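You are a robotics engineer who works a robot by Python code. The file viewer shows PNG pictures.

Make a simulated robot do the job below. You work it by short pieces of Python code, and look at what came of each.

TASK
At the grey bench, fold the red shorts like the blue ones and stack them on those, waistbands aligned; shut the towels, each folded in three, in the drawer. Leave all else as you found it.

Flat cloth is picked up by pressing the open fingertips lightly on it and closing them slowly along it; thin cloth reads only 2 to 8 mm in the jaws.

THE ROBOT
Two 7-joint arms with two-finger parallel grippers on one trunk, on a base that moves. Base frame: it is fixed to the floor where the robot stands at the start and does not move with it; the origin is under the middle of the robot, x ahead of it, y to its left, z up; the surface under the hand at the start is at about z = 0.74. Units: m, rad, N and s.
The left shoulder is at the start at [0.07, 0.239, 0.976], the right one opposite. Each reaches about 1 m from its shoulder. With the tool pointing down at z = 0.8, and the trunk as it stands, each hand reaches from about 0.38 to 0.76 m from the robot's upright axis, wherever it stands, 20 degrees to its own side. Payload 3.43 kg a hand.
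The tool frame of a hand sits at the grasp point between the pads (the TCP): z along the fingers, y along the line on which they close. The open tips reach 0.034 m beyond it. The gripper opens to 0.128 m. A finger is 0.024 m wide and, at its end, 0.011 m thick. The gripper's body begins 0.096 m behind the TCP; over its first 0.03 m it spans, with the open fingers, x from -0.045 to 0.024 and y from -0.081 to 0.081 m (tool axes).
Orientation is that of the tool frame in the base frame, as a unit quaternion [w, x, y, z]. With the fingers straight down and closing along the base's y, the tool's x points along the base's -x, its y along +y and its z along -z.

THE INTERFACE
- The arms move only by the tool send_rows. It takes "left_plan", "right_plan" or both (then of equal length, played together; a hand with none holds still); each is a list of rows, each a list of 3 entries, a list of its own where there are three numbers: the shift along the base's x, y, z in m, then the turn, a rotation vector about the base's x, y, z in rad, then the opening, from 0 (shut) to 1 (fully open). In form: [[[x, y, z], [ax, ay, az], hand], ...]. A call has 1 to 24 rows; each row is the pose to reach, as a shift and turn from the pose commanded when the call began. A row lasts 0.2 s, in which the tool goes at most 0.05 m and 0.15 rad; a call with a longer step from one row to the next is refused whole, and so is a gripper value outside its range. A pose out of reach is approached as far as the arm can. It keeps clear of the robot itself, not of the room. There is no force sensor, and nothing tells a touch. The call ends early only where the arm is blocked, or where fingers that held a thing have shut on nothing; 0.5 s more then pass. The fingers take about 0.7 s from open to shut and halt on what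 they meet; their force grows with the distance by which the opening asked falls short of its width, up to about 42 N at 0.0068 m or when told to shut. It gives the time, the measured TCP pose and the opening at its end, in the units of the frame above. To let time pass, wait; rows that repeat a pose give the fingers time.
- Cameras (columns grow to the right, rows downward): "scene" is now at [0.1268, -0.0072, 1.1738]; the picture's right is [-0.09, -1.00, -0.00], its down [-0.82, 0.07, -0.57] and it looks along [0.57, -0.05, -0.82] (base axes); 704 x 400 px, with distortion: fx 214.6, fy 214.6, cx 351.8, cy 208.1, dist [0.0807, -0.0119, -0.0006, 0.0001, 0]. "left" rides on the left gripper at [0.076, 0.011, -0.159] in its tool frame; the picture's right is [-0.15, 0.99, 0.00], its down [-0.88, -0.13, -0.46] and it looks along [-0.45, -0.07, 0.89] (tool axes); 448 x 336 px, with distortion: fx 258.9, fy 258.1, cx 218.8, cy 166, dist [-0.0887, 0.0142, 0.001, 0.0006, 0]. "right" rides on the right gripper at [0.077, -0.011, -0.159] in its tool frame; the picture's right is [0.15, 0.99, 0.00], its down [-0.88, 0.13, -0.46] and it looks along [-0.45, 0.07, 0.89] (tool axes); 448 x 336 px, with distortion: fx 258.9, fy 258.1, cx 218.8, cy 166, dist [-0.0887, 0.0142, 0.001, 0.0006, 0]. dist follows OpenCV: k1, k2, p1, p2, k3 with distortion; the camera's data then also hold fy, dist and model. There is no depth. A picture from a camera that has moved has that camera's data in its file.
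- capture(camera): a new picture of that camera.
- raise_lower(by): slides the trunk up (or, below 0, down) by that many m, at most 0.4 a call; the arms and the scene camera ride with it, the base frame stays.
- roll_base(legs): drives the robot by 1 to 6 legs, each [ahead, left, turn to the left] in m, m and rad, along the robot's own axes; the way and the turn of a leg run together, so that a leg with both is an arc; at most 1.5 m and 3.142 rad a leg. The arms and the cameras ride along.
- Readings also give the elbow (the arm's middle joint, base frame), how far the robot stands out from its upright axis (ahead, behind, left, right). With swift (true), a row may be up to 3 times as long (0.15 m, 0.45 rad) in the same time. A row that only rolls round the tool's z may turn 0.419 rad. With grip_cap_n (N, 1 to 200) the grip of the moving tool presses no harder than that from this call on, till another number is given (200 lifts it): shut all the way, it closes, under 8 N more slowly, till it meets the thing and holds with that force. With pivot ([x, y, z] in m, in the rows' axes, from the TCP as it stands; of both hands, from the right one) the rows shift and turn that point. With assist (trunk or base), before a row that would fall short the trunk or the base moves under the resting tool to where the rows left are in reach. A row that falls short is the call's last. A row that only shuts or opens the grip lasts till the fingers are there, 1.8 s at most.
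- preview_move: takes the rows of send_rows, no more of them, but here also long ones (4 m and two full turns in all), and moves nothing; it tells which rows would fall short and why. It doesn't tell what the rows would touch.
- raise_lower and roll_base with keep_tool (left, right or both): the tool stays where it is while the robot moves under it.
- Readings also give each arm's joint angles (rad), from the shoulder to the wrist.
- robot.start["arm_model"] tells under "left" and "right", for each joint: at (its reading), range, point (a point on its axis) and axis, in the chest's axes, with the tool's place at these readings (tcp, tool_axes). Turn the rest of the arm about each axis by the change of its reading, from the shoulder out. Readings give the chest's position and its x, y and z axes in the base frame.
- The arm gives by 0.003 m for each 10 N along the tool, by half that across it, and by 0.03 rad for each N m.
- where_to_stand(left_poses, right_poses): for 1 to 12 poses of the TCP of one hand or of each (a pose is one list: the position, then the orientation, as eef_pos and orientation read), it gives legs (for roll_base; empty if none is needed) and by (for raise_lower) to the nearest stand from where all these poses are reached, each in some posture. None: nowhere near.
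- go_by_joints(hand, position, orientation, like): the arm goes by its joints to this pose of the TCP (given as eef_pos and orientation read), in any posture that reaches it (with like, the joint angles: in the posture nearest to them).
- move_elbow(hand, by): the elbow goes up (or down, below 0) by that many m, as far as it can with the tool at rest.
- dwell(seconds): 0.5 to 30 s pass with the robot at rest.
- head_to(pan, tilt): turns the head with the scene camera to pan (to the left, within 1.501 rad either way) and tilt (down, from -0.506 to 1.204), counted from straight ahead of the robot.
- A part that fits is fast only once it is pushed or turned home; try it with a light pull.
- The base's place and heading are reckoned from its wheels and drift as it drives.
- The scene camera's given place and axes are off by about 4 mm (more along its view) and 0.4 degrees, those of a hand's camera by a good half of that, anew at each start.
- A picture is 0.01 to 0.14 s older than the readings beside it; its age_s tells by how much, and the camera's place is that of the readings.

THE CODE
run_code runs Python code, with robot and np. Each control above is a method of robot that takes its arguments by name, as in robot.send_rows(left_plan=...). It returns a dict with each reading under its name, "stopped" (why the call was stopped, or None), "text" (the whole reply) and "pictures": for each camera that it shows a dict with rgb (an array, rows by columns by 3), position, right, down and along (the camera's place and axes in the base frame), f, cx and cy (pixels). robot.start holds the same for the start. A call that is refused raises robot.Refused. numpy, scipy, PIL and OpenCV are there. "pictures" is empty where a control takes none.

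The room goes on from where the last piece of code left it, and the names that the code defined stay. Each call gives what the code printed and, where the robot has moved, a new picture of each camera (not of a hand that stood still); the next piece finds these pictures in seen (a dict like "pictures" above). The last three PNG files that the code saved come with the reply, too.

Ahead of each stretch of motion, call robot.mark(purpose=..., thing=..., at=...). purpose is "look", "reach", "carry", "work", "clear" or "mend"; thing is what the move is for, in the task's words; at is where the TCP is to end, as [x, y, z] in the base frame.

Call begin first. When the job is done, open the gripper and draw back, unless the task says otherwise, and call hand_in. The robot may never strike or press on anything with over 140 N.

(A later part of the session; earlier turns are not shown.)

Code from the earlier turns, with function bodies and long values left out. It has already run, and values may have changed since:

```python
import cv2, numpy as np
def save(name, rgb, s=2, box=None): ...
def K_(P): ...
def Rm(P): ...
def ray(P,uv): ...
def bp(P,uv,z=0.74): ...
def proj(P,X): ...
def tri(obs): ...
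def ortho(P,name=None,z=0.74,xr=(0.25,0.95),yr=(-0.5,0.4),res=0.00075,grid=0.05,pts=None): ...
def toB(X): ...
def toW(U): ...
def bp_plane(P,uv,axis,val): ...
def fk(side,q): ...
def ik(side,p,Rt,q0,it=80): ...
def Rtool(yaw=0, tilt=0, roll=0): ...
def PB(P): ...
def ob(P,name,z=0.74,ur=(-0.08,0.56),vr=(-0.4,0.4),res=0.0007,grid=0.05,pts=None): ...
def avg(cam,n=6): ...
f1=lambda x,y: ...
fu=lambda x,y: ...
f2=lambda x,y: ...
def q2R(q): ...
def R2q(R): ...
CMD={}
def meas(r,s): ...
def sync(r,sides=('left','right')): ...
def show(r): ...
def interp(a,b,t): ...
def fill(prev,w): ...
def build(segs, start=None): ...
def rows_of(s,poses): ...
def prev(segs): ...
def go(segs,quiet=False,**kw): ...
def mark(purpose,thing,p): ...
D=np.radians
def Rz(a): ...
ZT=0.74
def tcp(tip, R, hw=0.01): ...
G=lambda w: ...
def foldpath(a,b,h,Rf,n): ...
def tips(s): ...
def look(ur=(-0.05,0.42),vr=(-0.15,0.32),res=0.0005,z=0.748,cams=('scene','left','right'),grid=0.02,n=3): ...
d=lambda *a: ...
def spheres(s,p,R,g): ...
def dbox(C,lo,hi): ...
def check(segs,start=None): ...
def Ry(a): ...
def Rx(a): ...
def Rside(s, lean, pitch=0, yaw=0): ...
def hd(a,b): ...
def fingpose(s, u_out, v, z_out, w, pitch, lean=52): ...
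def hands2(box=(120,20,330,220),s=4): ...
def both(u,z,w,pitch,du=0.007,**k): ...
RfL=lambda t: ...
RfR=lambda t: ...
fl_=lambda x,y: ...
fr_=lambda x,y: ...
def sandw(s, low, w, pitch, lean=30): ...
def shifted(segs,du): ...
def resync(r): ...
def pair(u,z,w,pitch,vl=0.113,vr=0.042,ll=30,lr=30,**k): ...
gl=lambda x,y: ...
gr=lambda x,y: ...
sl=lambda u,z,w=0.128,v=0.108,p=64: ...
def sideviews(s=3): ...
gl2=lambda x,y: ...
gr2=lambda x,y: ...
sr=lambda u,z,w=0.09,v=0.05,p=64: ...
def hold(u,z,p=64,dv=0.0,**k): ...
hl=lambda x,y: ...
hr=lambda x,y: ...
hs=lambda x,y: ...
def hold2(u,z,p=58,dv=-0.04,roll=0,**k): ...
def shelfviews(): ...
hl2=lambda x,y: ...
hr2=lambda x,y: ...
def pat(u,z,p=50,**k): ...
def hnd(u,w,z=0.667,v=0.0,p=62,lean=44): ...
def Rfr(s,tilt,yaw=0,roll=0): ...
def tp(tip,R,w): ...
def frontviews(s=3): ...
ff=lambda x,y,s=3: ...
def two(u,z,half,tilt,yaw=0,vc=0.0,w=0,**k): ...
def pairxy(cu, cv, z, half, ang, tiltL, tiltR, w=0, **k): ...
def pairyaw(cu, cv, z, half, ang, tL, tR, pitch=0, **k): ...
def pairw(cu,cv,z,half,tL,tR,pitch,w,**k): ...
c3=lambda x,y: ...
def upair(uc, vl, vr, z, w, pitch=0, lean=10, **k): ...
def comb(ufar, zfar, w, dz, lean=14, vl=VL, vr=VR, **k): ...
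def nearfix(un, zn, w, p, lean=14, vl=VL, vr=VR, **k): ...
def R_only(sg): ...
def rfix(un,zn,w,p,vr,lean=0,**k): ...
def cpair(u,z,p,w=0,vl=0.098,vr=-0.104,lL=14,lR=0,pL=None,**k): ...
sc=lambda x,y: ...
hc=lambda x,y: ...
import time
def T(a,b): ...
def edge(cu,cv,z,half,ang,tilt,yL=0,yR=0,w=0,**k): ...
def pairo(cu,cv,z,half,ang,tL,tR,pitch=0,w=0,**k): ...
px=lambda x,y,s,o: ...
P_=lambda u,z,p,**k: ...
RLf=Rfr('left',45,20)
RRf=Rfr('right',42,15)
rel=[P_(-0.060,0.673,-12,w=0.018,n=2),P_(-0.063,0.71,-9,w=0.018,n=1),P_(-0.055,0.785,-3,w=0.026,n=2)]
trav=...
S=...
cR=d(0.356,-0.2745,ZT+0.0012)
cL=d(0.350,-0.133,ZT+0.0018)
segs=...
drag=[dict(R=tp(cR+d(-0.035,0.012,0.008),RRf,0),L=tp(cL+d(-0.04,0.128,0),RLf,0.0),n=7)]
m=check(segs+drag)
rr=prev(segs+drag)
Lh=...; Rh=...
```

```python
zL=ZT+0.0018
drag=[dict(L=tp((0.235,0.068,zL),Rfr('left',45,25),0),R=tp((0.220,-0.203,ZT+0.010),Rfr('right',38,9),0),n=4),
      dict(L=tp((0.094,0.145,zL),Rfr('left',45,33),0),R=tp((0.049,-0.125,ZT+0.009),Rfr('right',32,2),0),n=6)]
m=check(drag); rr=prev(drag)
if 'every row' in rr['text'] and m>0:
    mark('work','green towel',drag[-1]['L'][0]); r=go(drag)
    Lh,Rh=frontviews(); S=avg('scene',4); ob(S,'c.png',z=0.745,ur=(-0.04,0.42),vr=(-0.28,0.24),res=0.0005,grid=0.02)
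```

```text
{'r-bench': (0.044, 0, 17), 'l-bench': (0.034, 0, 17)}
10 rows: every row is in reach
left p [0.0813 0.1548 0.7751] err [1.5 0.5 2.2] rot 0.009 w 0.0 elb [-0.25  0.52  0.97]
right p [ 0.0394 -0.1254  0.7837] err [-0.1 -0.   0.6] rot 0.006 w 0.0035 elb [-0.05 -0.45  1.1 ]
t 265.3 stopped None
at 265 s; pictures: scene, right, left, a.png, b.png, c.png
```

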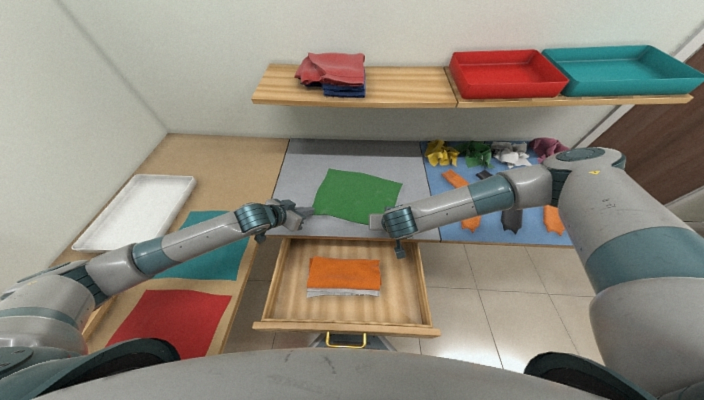

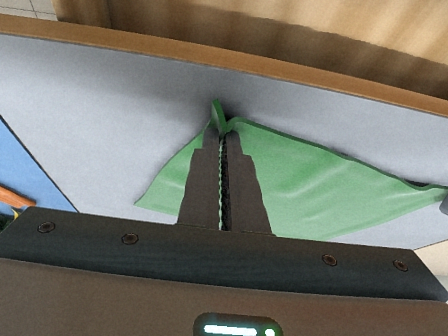

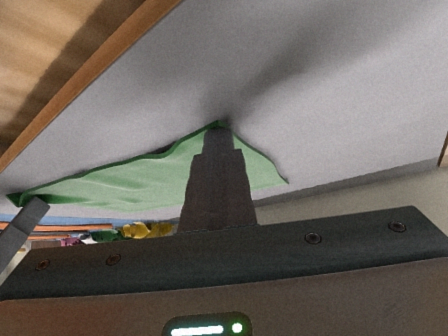

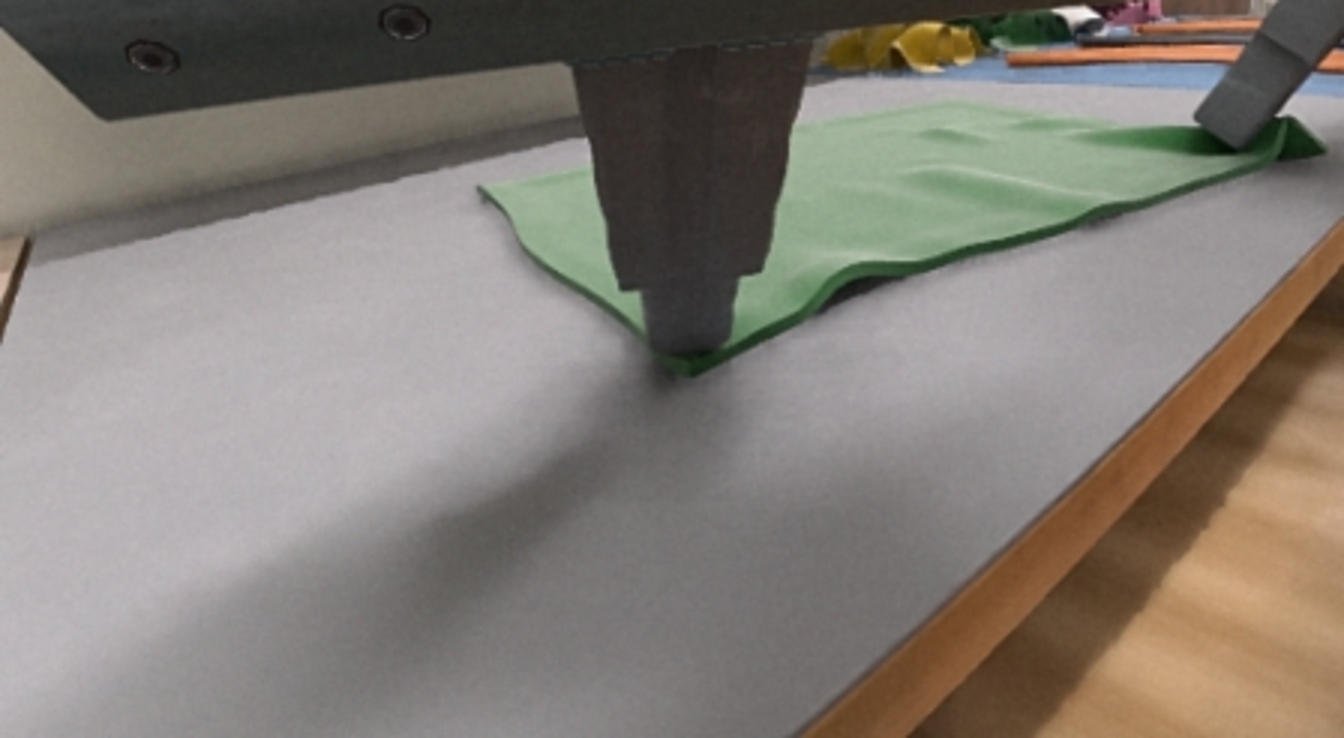

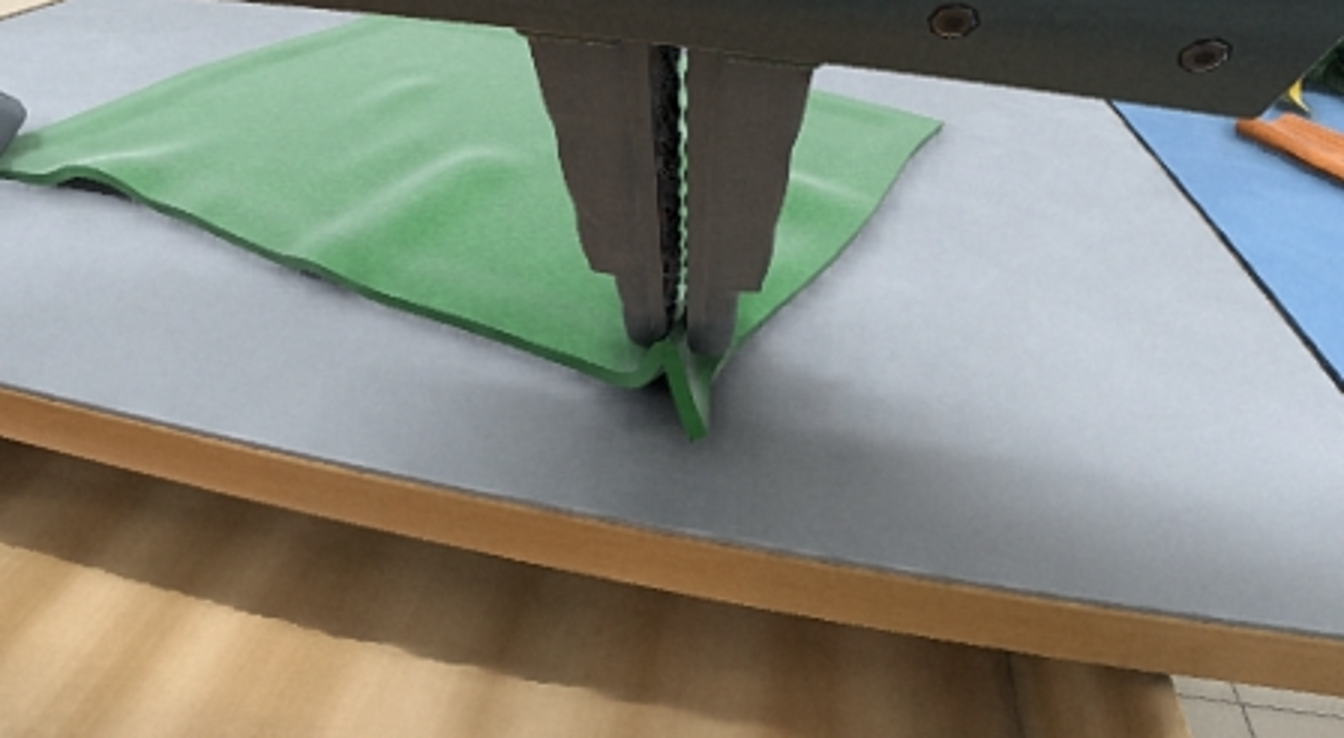

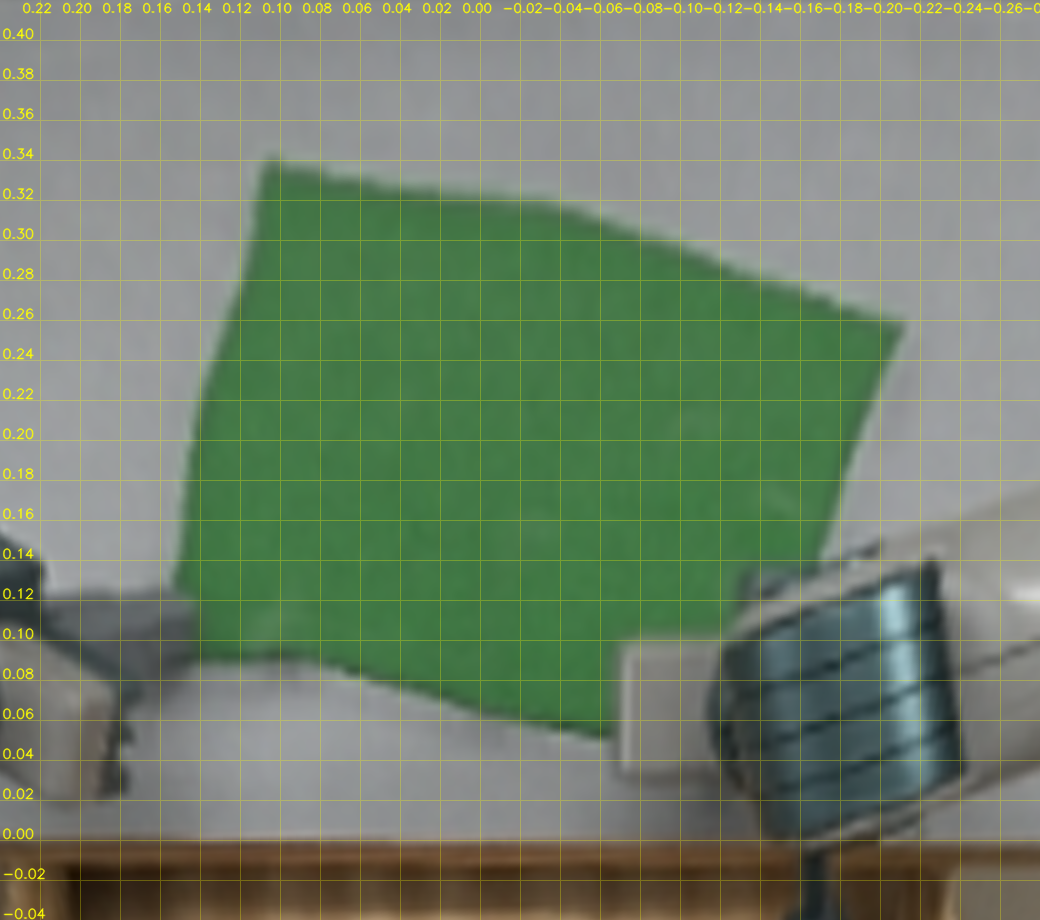

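```python
cu,cv,H,an=0.197,0.025,0.100,-11.5; tL,tR=27,22
pL,RL_,_=CMD['left']; pR,RR_,_=CMD['right']
rel=[dict(L=(pL+d(0,0,0.02),RL_,G(0.015)),R=(pR+d(-0.002,-0.012,0.002),RR_,G(0.034)),n=2),
     dict(L=tp((0.092,0.125,ZT+0.04),Rfr('left',41,28),0.031),R=(pR+d(-0.002,-0.012,0.045),RR_,G(0.034)),n=1)]
mid=dict(L=tp((0.09,0.085,ZT+0.042),Rfr('left',34,20),0.031),R=tp((0.19,-0.085,ZT+0.055),Rz(D(-6))@Rtool(0,D(27)),0.031),n=4)
app=[mid,pairo(cu-0.004,cv,ZT+0.028,H,an,tL,tR,w=0.031,n=4)]
dn=[pairo(cu,cv,ZT+0.008,H,an,tL,tR,w=0.031,n=1),pairo(cu,cv,ZT+0.0012,H,an,tL,tR,w=0.031,n=2),pairo(cu,cv,ZT+0.0012,H,an,tL,tR,w=0.006,n=4),dict(L=(None,None,0),R=(None,None,0))]
m=check(rel+app+dn); rr=prev(rel+app+dn)
if 'every row' in rr['text'] and m>0.005:
    mark('clear','green towel',rel[-1]['R'][0]); r=go(rel,quiet=True)
    mark('reach','green towel',dn[-2]['L'][0]); r=go(app+dn)
    V=look(ur=(-0.02,0.40),vr=(-0.24,0.22),res=0.0005,z=0.744,cams=('scene',))
    save('b.png',avg('left',2)['rgb'][::-1,::-1],2.5); save('c.png',avg('right',2)['rgb'][::-1,::-1],2.5)
```

```text
{'r-shelf': (0.048, 10, 0), 'r-bench': (0.042, 13, 17), 'l-bench': (0.041, 18, 17), 'hands': (0.032, 8)}
19 rows: every row is in reach
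left p [0.093  0.0474 0.7786] err [0.4 1.1 2.6] rot 0.008 w 0.0037 elb [-0.15  0.37  0.92]
right p [0.292  0.0062 0.7796] err [0.4 0.4 3.1] rot 0.005 w 0.0062 elb [-0.01 -0.22  1.11]
t 276.3 stopped None
at 276 s; pictures: scene, right, left, a.png, b.png, c.png
```

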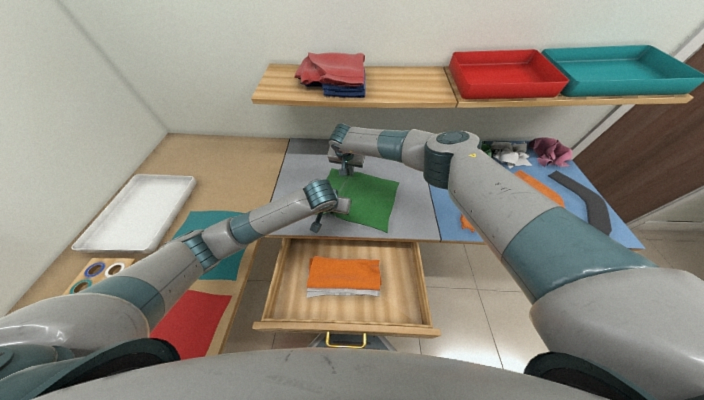

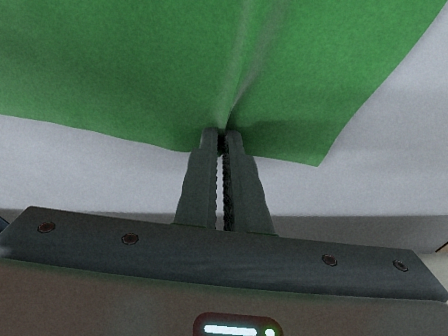

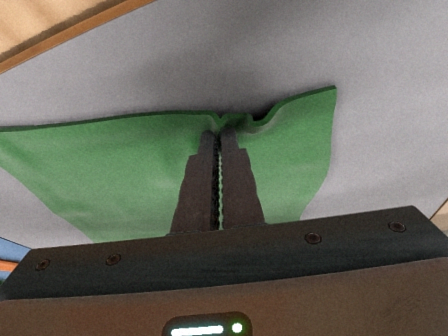

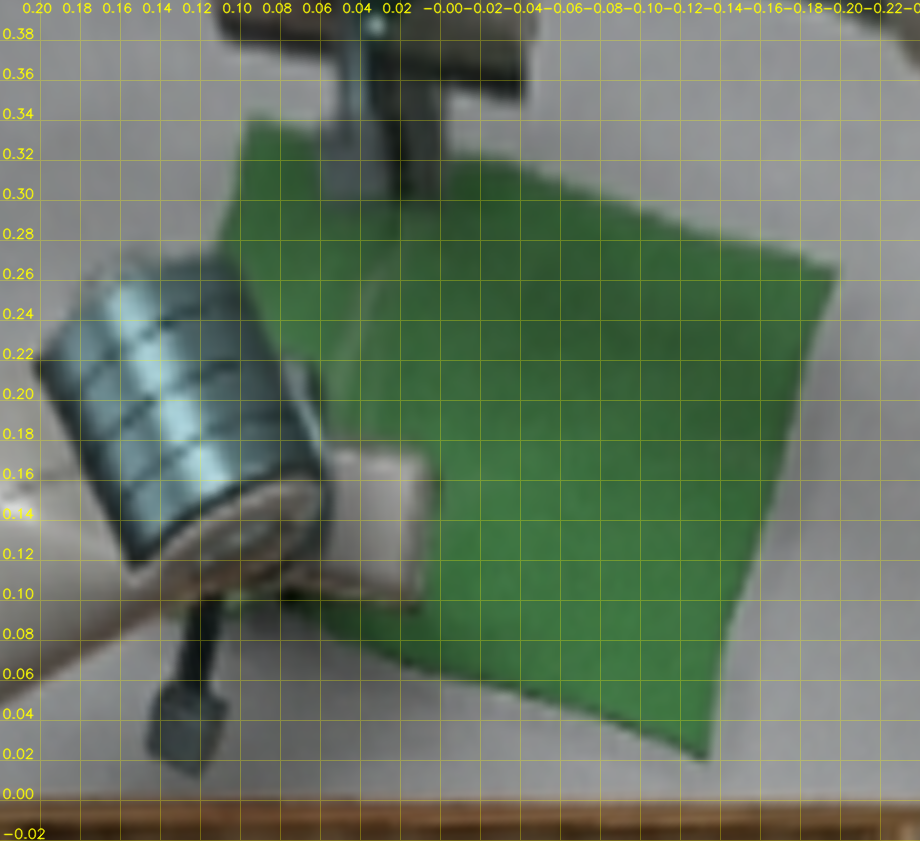

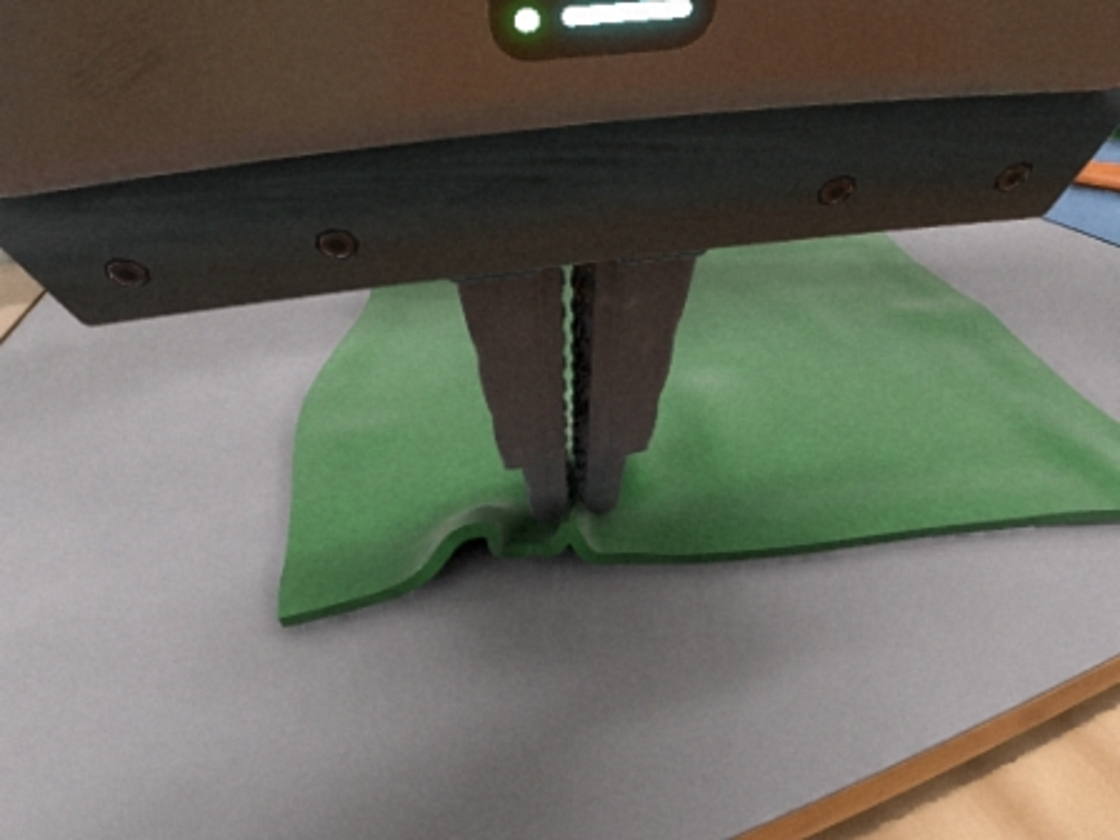

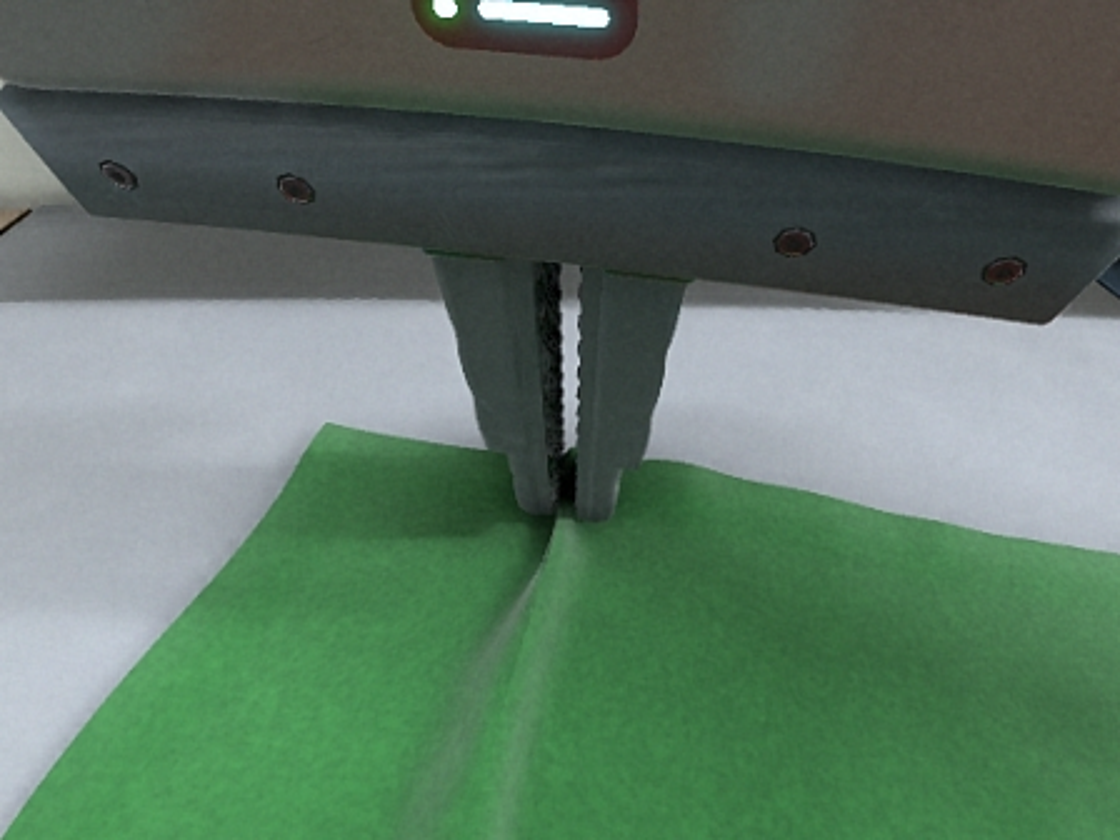

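```python
car=[pairo(cu-0.012,cv-0.010,0.785,H,an-2,27,22,n=2),pairo(0.13,0.01,0.89,H,-32,25,17),pairo(0.04,0.008,0.97,H,-66,22,12,-6),pairo(-0.02,0.008,0.968,H,-85,20,10,-9),pairo(-0.052,0.008,0.925,H,-90,20,9,-10,n=3)]
m=check(car); rr=prev(car)
if 'every row' in rr['text'] and m>0:
    mark('carry','green towel',car[-1]['L'][0]); r=go(car)
    time.sleep(1.0)
    S=avg('scene',3); Lh=avg('left',2); Rh=avg('right',2)
    save('a.png',S['rgb'],8,(280,205,400,305))
    save('b.png',Lh['rgb'],6,(170,0,290,170)); save('c.png',Rh['rgb'],6,(160,20,300,170))
```

```text
{'r-shelf': (0.038, 3, 12), 'hands': (0.052, 0)}
16 rows: every row is in reach
left p [-0.0457  0.1106  0.9599] err [0.2 0.4 0.1] rot 0.003 w 0.0035 elb [-0.13  0.48  1.05]
right p [-0.0458 -0.0973  0.9603] err [ 0.1 -0.8  0.7] rot 0.007 w 0.0029 elb [-0.01 -0.4   1.22]
t 280.9 stopped None
at 283 s; pictures: scene, right, left, a.png, b.png, c.png
```

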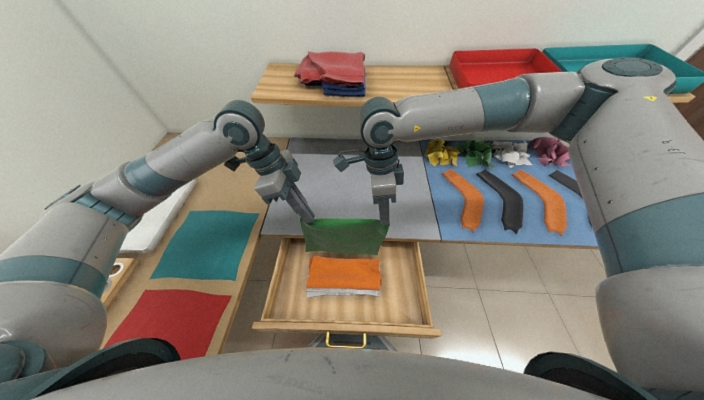

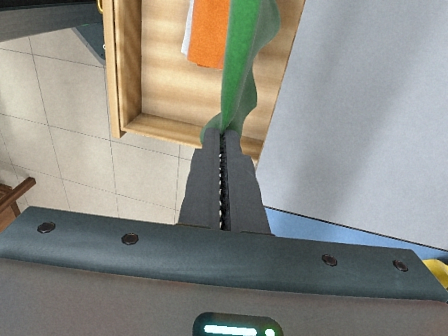

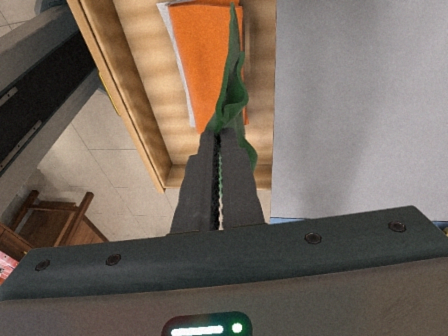

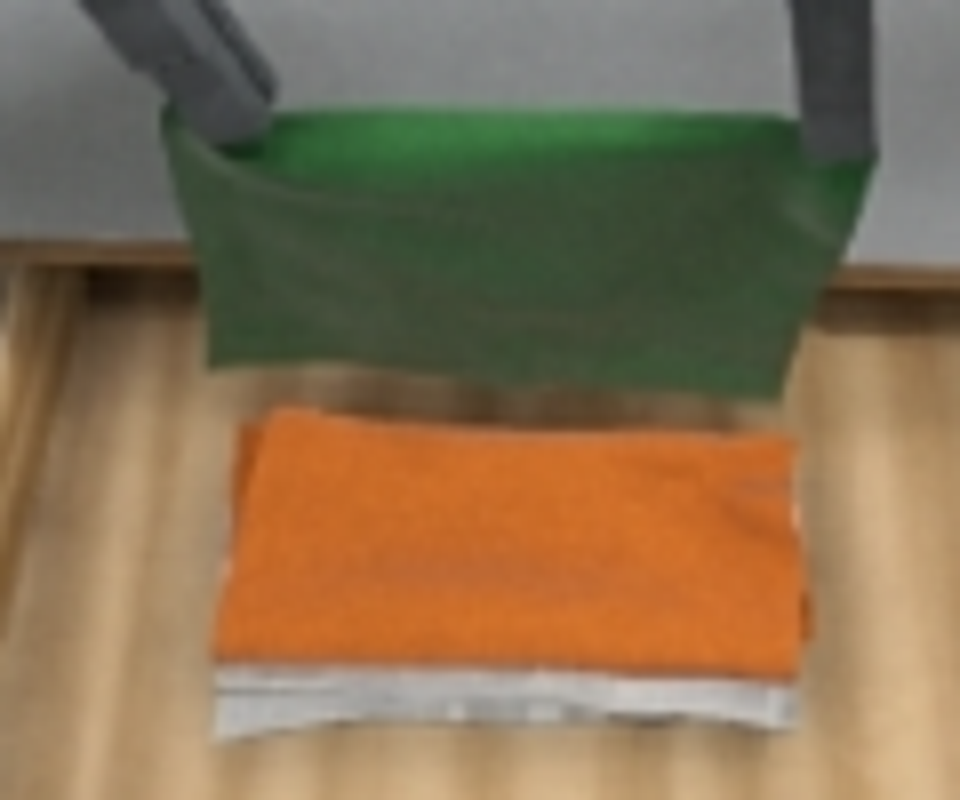

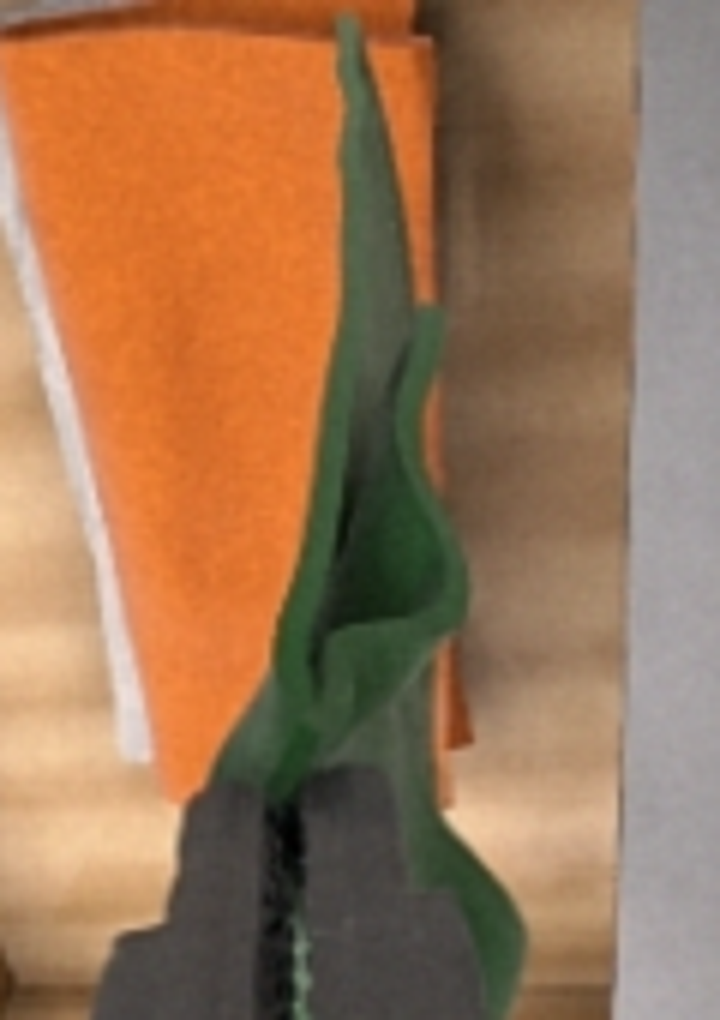

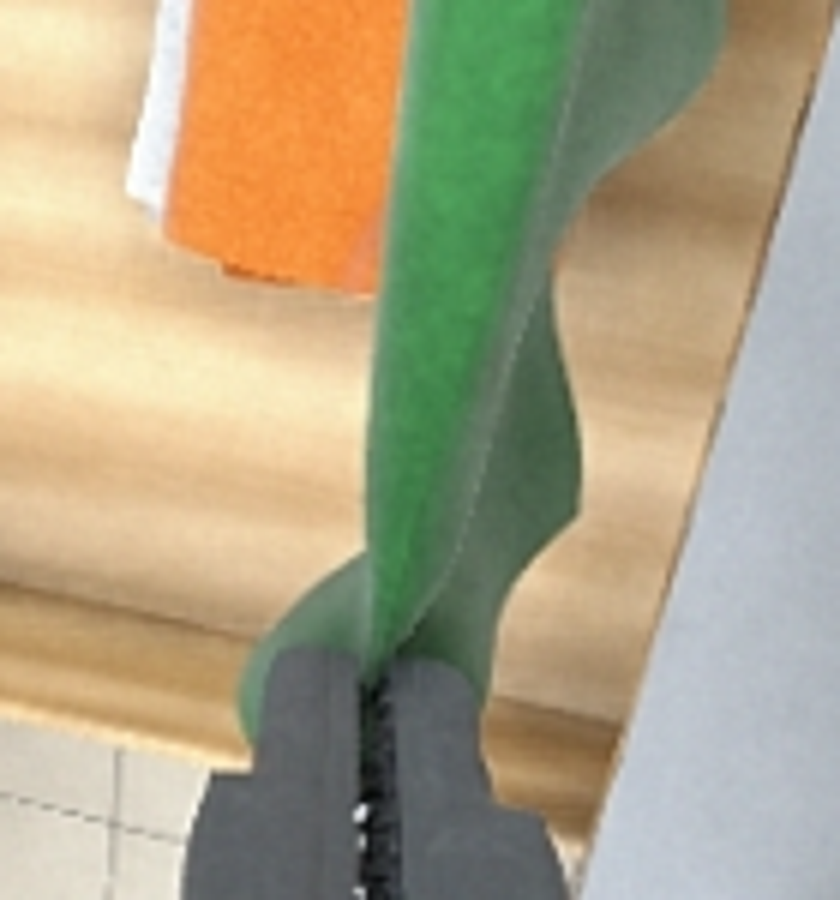

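```python
X,e=tri([(S,px(208,370,8,(280,205))),(Lh,px(347,14,6,(170,0)))]); print('hem L',toB(X).round(3),e)
print('hem R', bp_plane(S,px(780,400,8,(280,205)),0,-0.06).round(3))
print('A L', bp_plane(Lh,px(430,305,6,(170,0)),1,0.14).round(3))
X,e=tri([(S,px(275,408,8,(280,205))),(Lh,px(432,37,6,(170,0)))]); print('orange far left top',toB(X).round(3),e)
X,e=tri([(S,px(797,678,8,(280,205))),(Rh,px(165,240,6,(160,20)))]); print('orange near right',toB(X).round(3),e)
X,e=tri([(S,px(795,438,8,(280,205))),(Lh,px(452,806,6,(170,0)))]); print('orange far right',toB(X).round(3),e)
```

```text
hem L [-0.056  0.15   0.735] [array([-0.3,  0.2]), array([0.8, 0.8])]
hem R [-0.06  -0.095  0.732]
A L [-0.034  0.14   0.853]
orange far left top [-0.046  0.13   0.675] [array([ 0.2, -0.2]), array([-0.4, -0.4])]
orange near right [-0.156 -0.107  0.673] [array([ 0.9, -0.3]), array([-0.2, -2. ])]
orange far right [-0.055 -0.107  0.679] [array([ 0., -0.]), array([-0., -0.])]
at 283 s; pictures: none, as the robot has not moved
```

```python
cv=0.003
lay1=[P_(-0.064,0.888,-10,n=2),P_(-0.068,0.866,-10,n=1),P_(-0.100,0.848,-10,n=2),P_(-0.180,0.777,-10,n=5)]
lay2=[P_(-0.158,0.770,-15,n=2),P_(-0.131,0.747,-18,n=2),P_(-0.063,0.690,-19,n=5)]
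m=check(lay1+lay2); rr=prev(lay1+lay2)
if 'every row' in rr['text'] and m>0.01:
    mark('work','green towel',lay2[-1]['L'][0]); r=go(lay1+lay2)
    S=avg('scene',3); Lh=avg('left',3); Rh=avg('right',2)
    ob(S,'a.png',z=0.685,ur=(-0.26,0.02),vr=(-0.16,0.2),res=0.0004,grid=0.02)
    save('b.png',(255*(Lh['rgb']/255.)**0.6).astype(np.uint8),6,(80,40,270,180))
    save('c.png',Rh['rgb'],2.5)
```

```text
{'r-bench': (0.021, 18, 20), 'l-bench': (0.021, 18, 20)}
19 rows: every row is in reach
left p [-0.0517  0.1055  0.7239] err [-0.2  0.3  0.5] rot 0.006 w 0.0035 elb [-0.19  0.46  0.95]
right p [-0.052  -0.1014  0.7238] err [-0.4  0.   0.6] rot 0.006 w 0.0029 elb [-0.03 -0.37  1.08]
t 287.6 stopped None
at 288 s; pictures: scene, right, left, a.png, b.png, c.png
```

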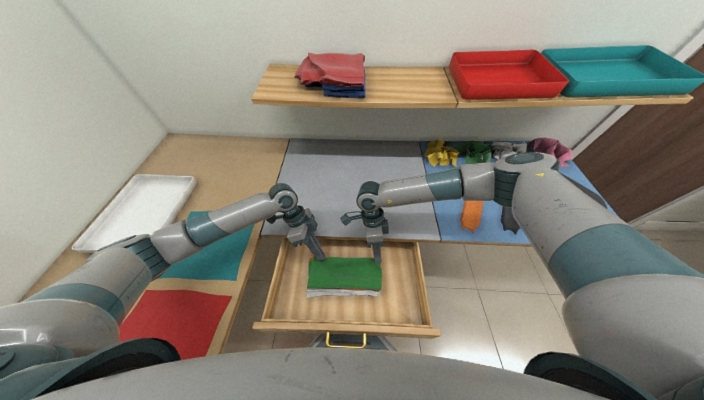

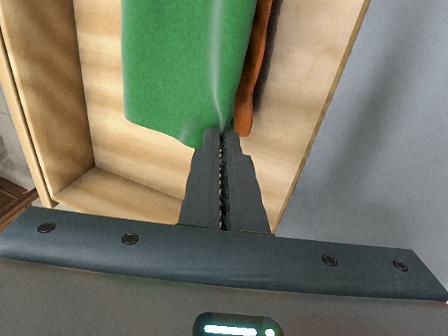

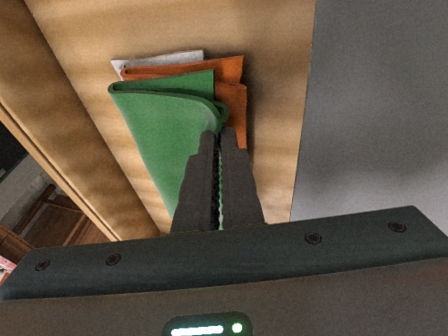

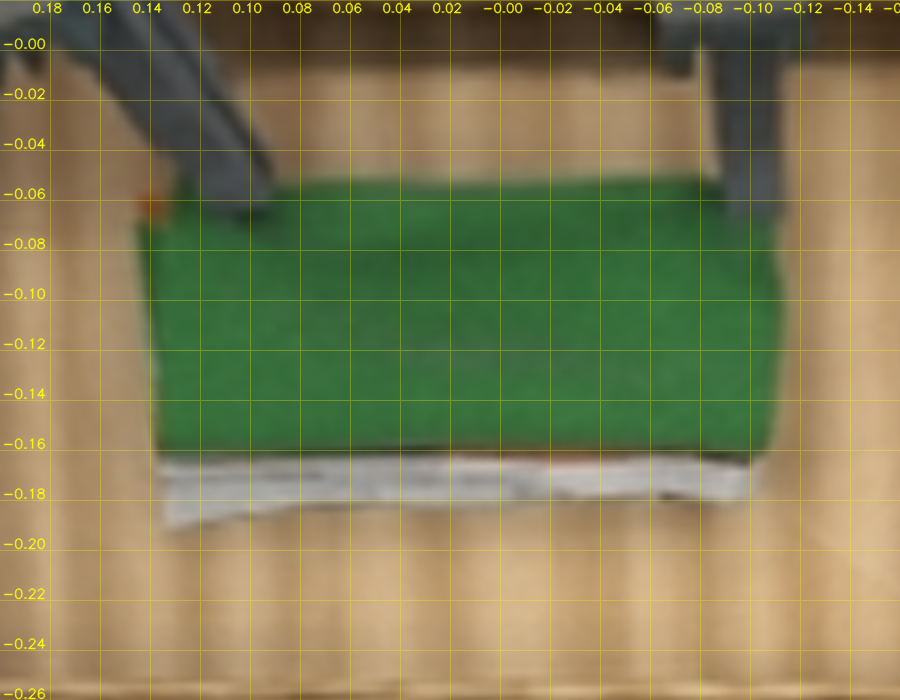

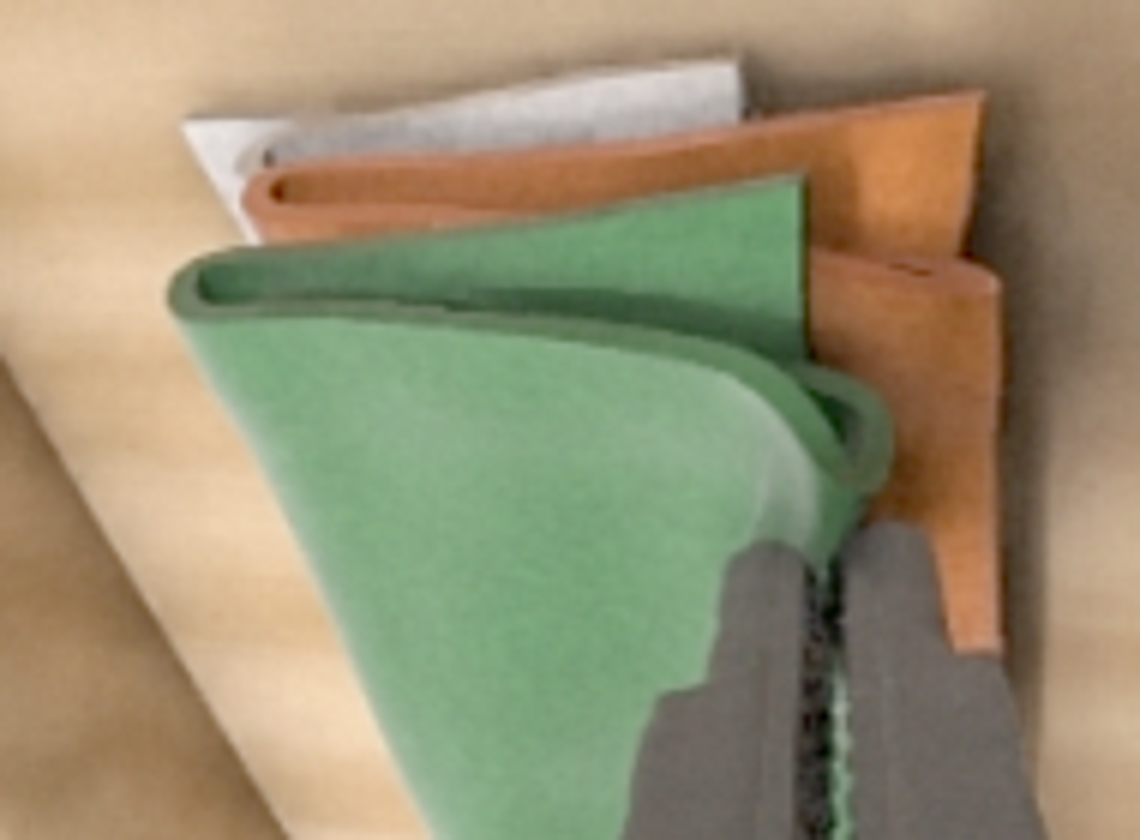

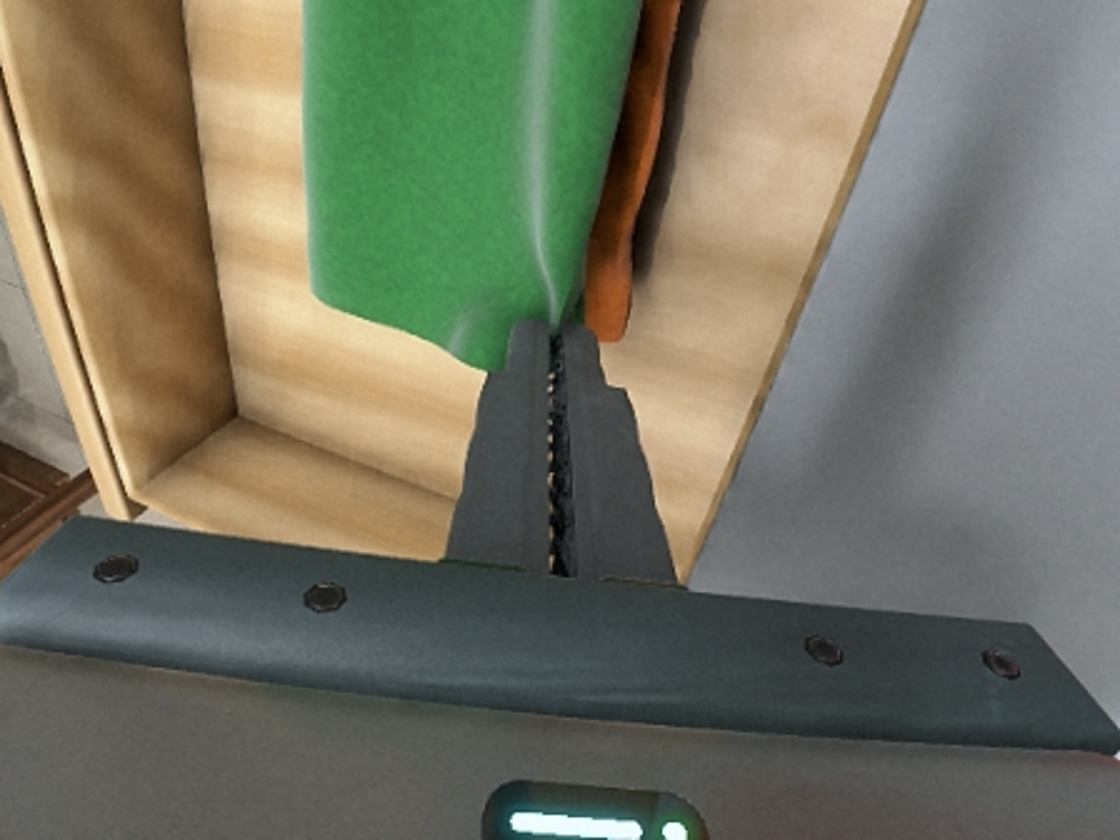

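```python
rel=[P_(-0.059,0.692,-14,w=0.018,n=2),P_(-0.061,0.73,-10,w=0.018,n=1),P_(-0.062,0.785,-4,w=0.026,n=2)]
RLend=Rz(D(-70))@Rtool(0,D(22))
way=[dict(L=tp((-0.02,0.18,0.85),RLend,0.06),R=tp((-0.11,-0.11,0.81),Rside('right',24,18),0.026)),
     dict(R=tp((-0.19,-0.10,0.80),Rside('right',44,42),0.026))]
ph,Rhd,_=hnd(-0.319,0.026)
tohandle=[dict(R=(d(-0.345,-0.06,0.765),Rside('right',46,55),G(0.026))),dict(R=(ph-0.035*Rhd[:,2],Rhd,G(0.026)),n=3)]
m1=check(rel+way); m=check(rel+way+tohandle); rr=prev(rel+way+tohandle)
if 'every row' in rr['text'] and m1>0.005:
    mark('clear','green towel',rel[-1]['R'][0]); r=go(rel,quiet=True)
    mark('reach','drawer',ph); r=go(way)
    S=avg('scene',4); Lh=avg('left',3); Rh=avg('right',3)
    save('a.png',S['rgb'],8,(280,225,410,325))
    save('b.png',(255*(Lh['rgb']/255.)**0.7).astype(np.uint8),2.5); save('c.png',Rh['rgb'],2.5)
```

```text
{'r-bench': (0.012, 1, 20), 'l-bench': (0.012, 1, 20)}
{'r-bench': (0.012, 1, 20), 'r-drawer': (0.053, 19, 20), 'r-handle': (0.036, 20, 20), 'l-bench': (0.012, 1, 20)}
21 rows: right hand would fall short: row 10, 11, 12, 13, 14, 15, 16, 17, 18, 19, 20, 21 (row 10: joint 4 at its end (1 is at the shoulder); short by 0.012 m and 0.105 rad; another posture of the arm reaches the last pose; with assist the robot looks for a place from which the rows are in reach)
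at 288 s; pictures: scene
```

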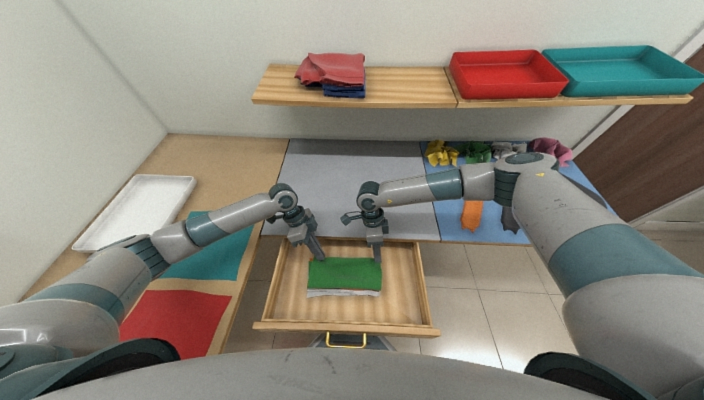

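```python
rel=[P_(-0.059,0.692,-14,w=0.018,n=2),P_(-0.061,0.73,-10,w=0.018,n=1),P_(-0.055,0.775,-4,w=0.026,n=2)]
way=[dict(L=tp((-0.02,0.18,0.85),RLend,0.06),R=tp((-0.03,-0.10,0.79),Rside('right',22,14),0.026)),
     dict(R=tp((-0.08,-0.09,0.78),Rside('right',42,38),0.026)),
     dict(R=tp((-0.17,-0.07,0.765),Rside('right',47,50),0.026))]
tohandle=[dict(R=(d(-0.345,-0.06,0.765),Rside('right',46,55),G(0.026))),dict(R=(ph-0.035*Rhd[:,2],Rhd,G(0.026)),n=3)]
m1=check(rel+way); m=check(rel+way+tohandle); rr=prev(rel+way+tohandle)
if 'every row' in rr['text'] and m>0.005:
    mark('clear','green towel',rel[-1]['R'][0]); r=go(rel,quiet=True)
    mark('reach','drawer',ph); r=go(way+tohandle)
    S=avg('scene',4); Lh=avg('left',3); Rh=avg('right',3)
    save('a.png',S['rgb'],6,(260,225,440,365))
    save('b.png',(255*(Lh['rgb']/255.)**0.7).astype(np.uint8),2.5); save('c.png',Rh['rgb'],2.5)
```

```text
{'r-bench': (0.012, 1, 20), 'r-drawer': (0.034, 16, 3), 'l-bench': (0.012, 1, 20)}
{'r-bench': (0.012, 1, 20), 'r-drawer': (0.034, 16, 3), 'r-handle': (0.036, 23, 20), 'l-bench': (0.012, 1, 20)}
24 rows: every row is in reach
left p [-0.0206  0.1832  0.8855] err [ 0.5 -0.1  0.2] rot 0.002 w 0.0596 elb [-0.22  0.55  1.04]
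right p [-0.3546 -0.038   0.6858] err [-0.7  0.2  0.2] rot 0.003 w 0.0257 elb [-0.67 -0.45  0.93]
t 294.8 stopped None
at 295 s; pictures: scene, right, left, a.png, b.png, c.png
```

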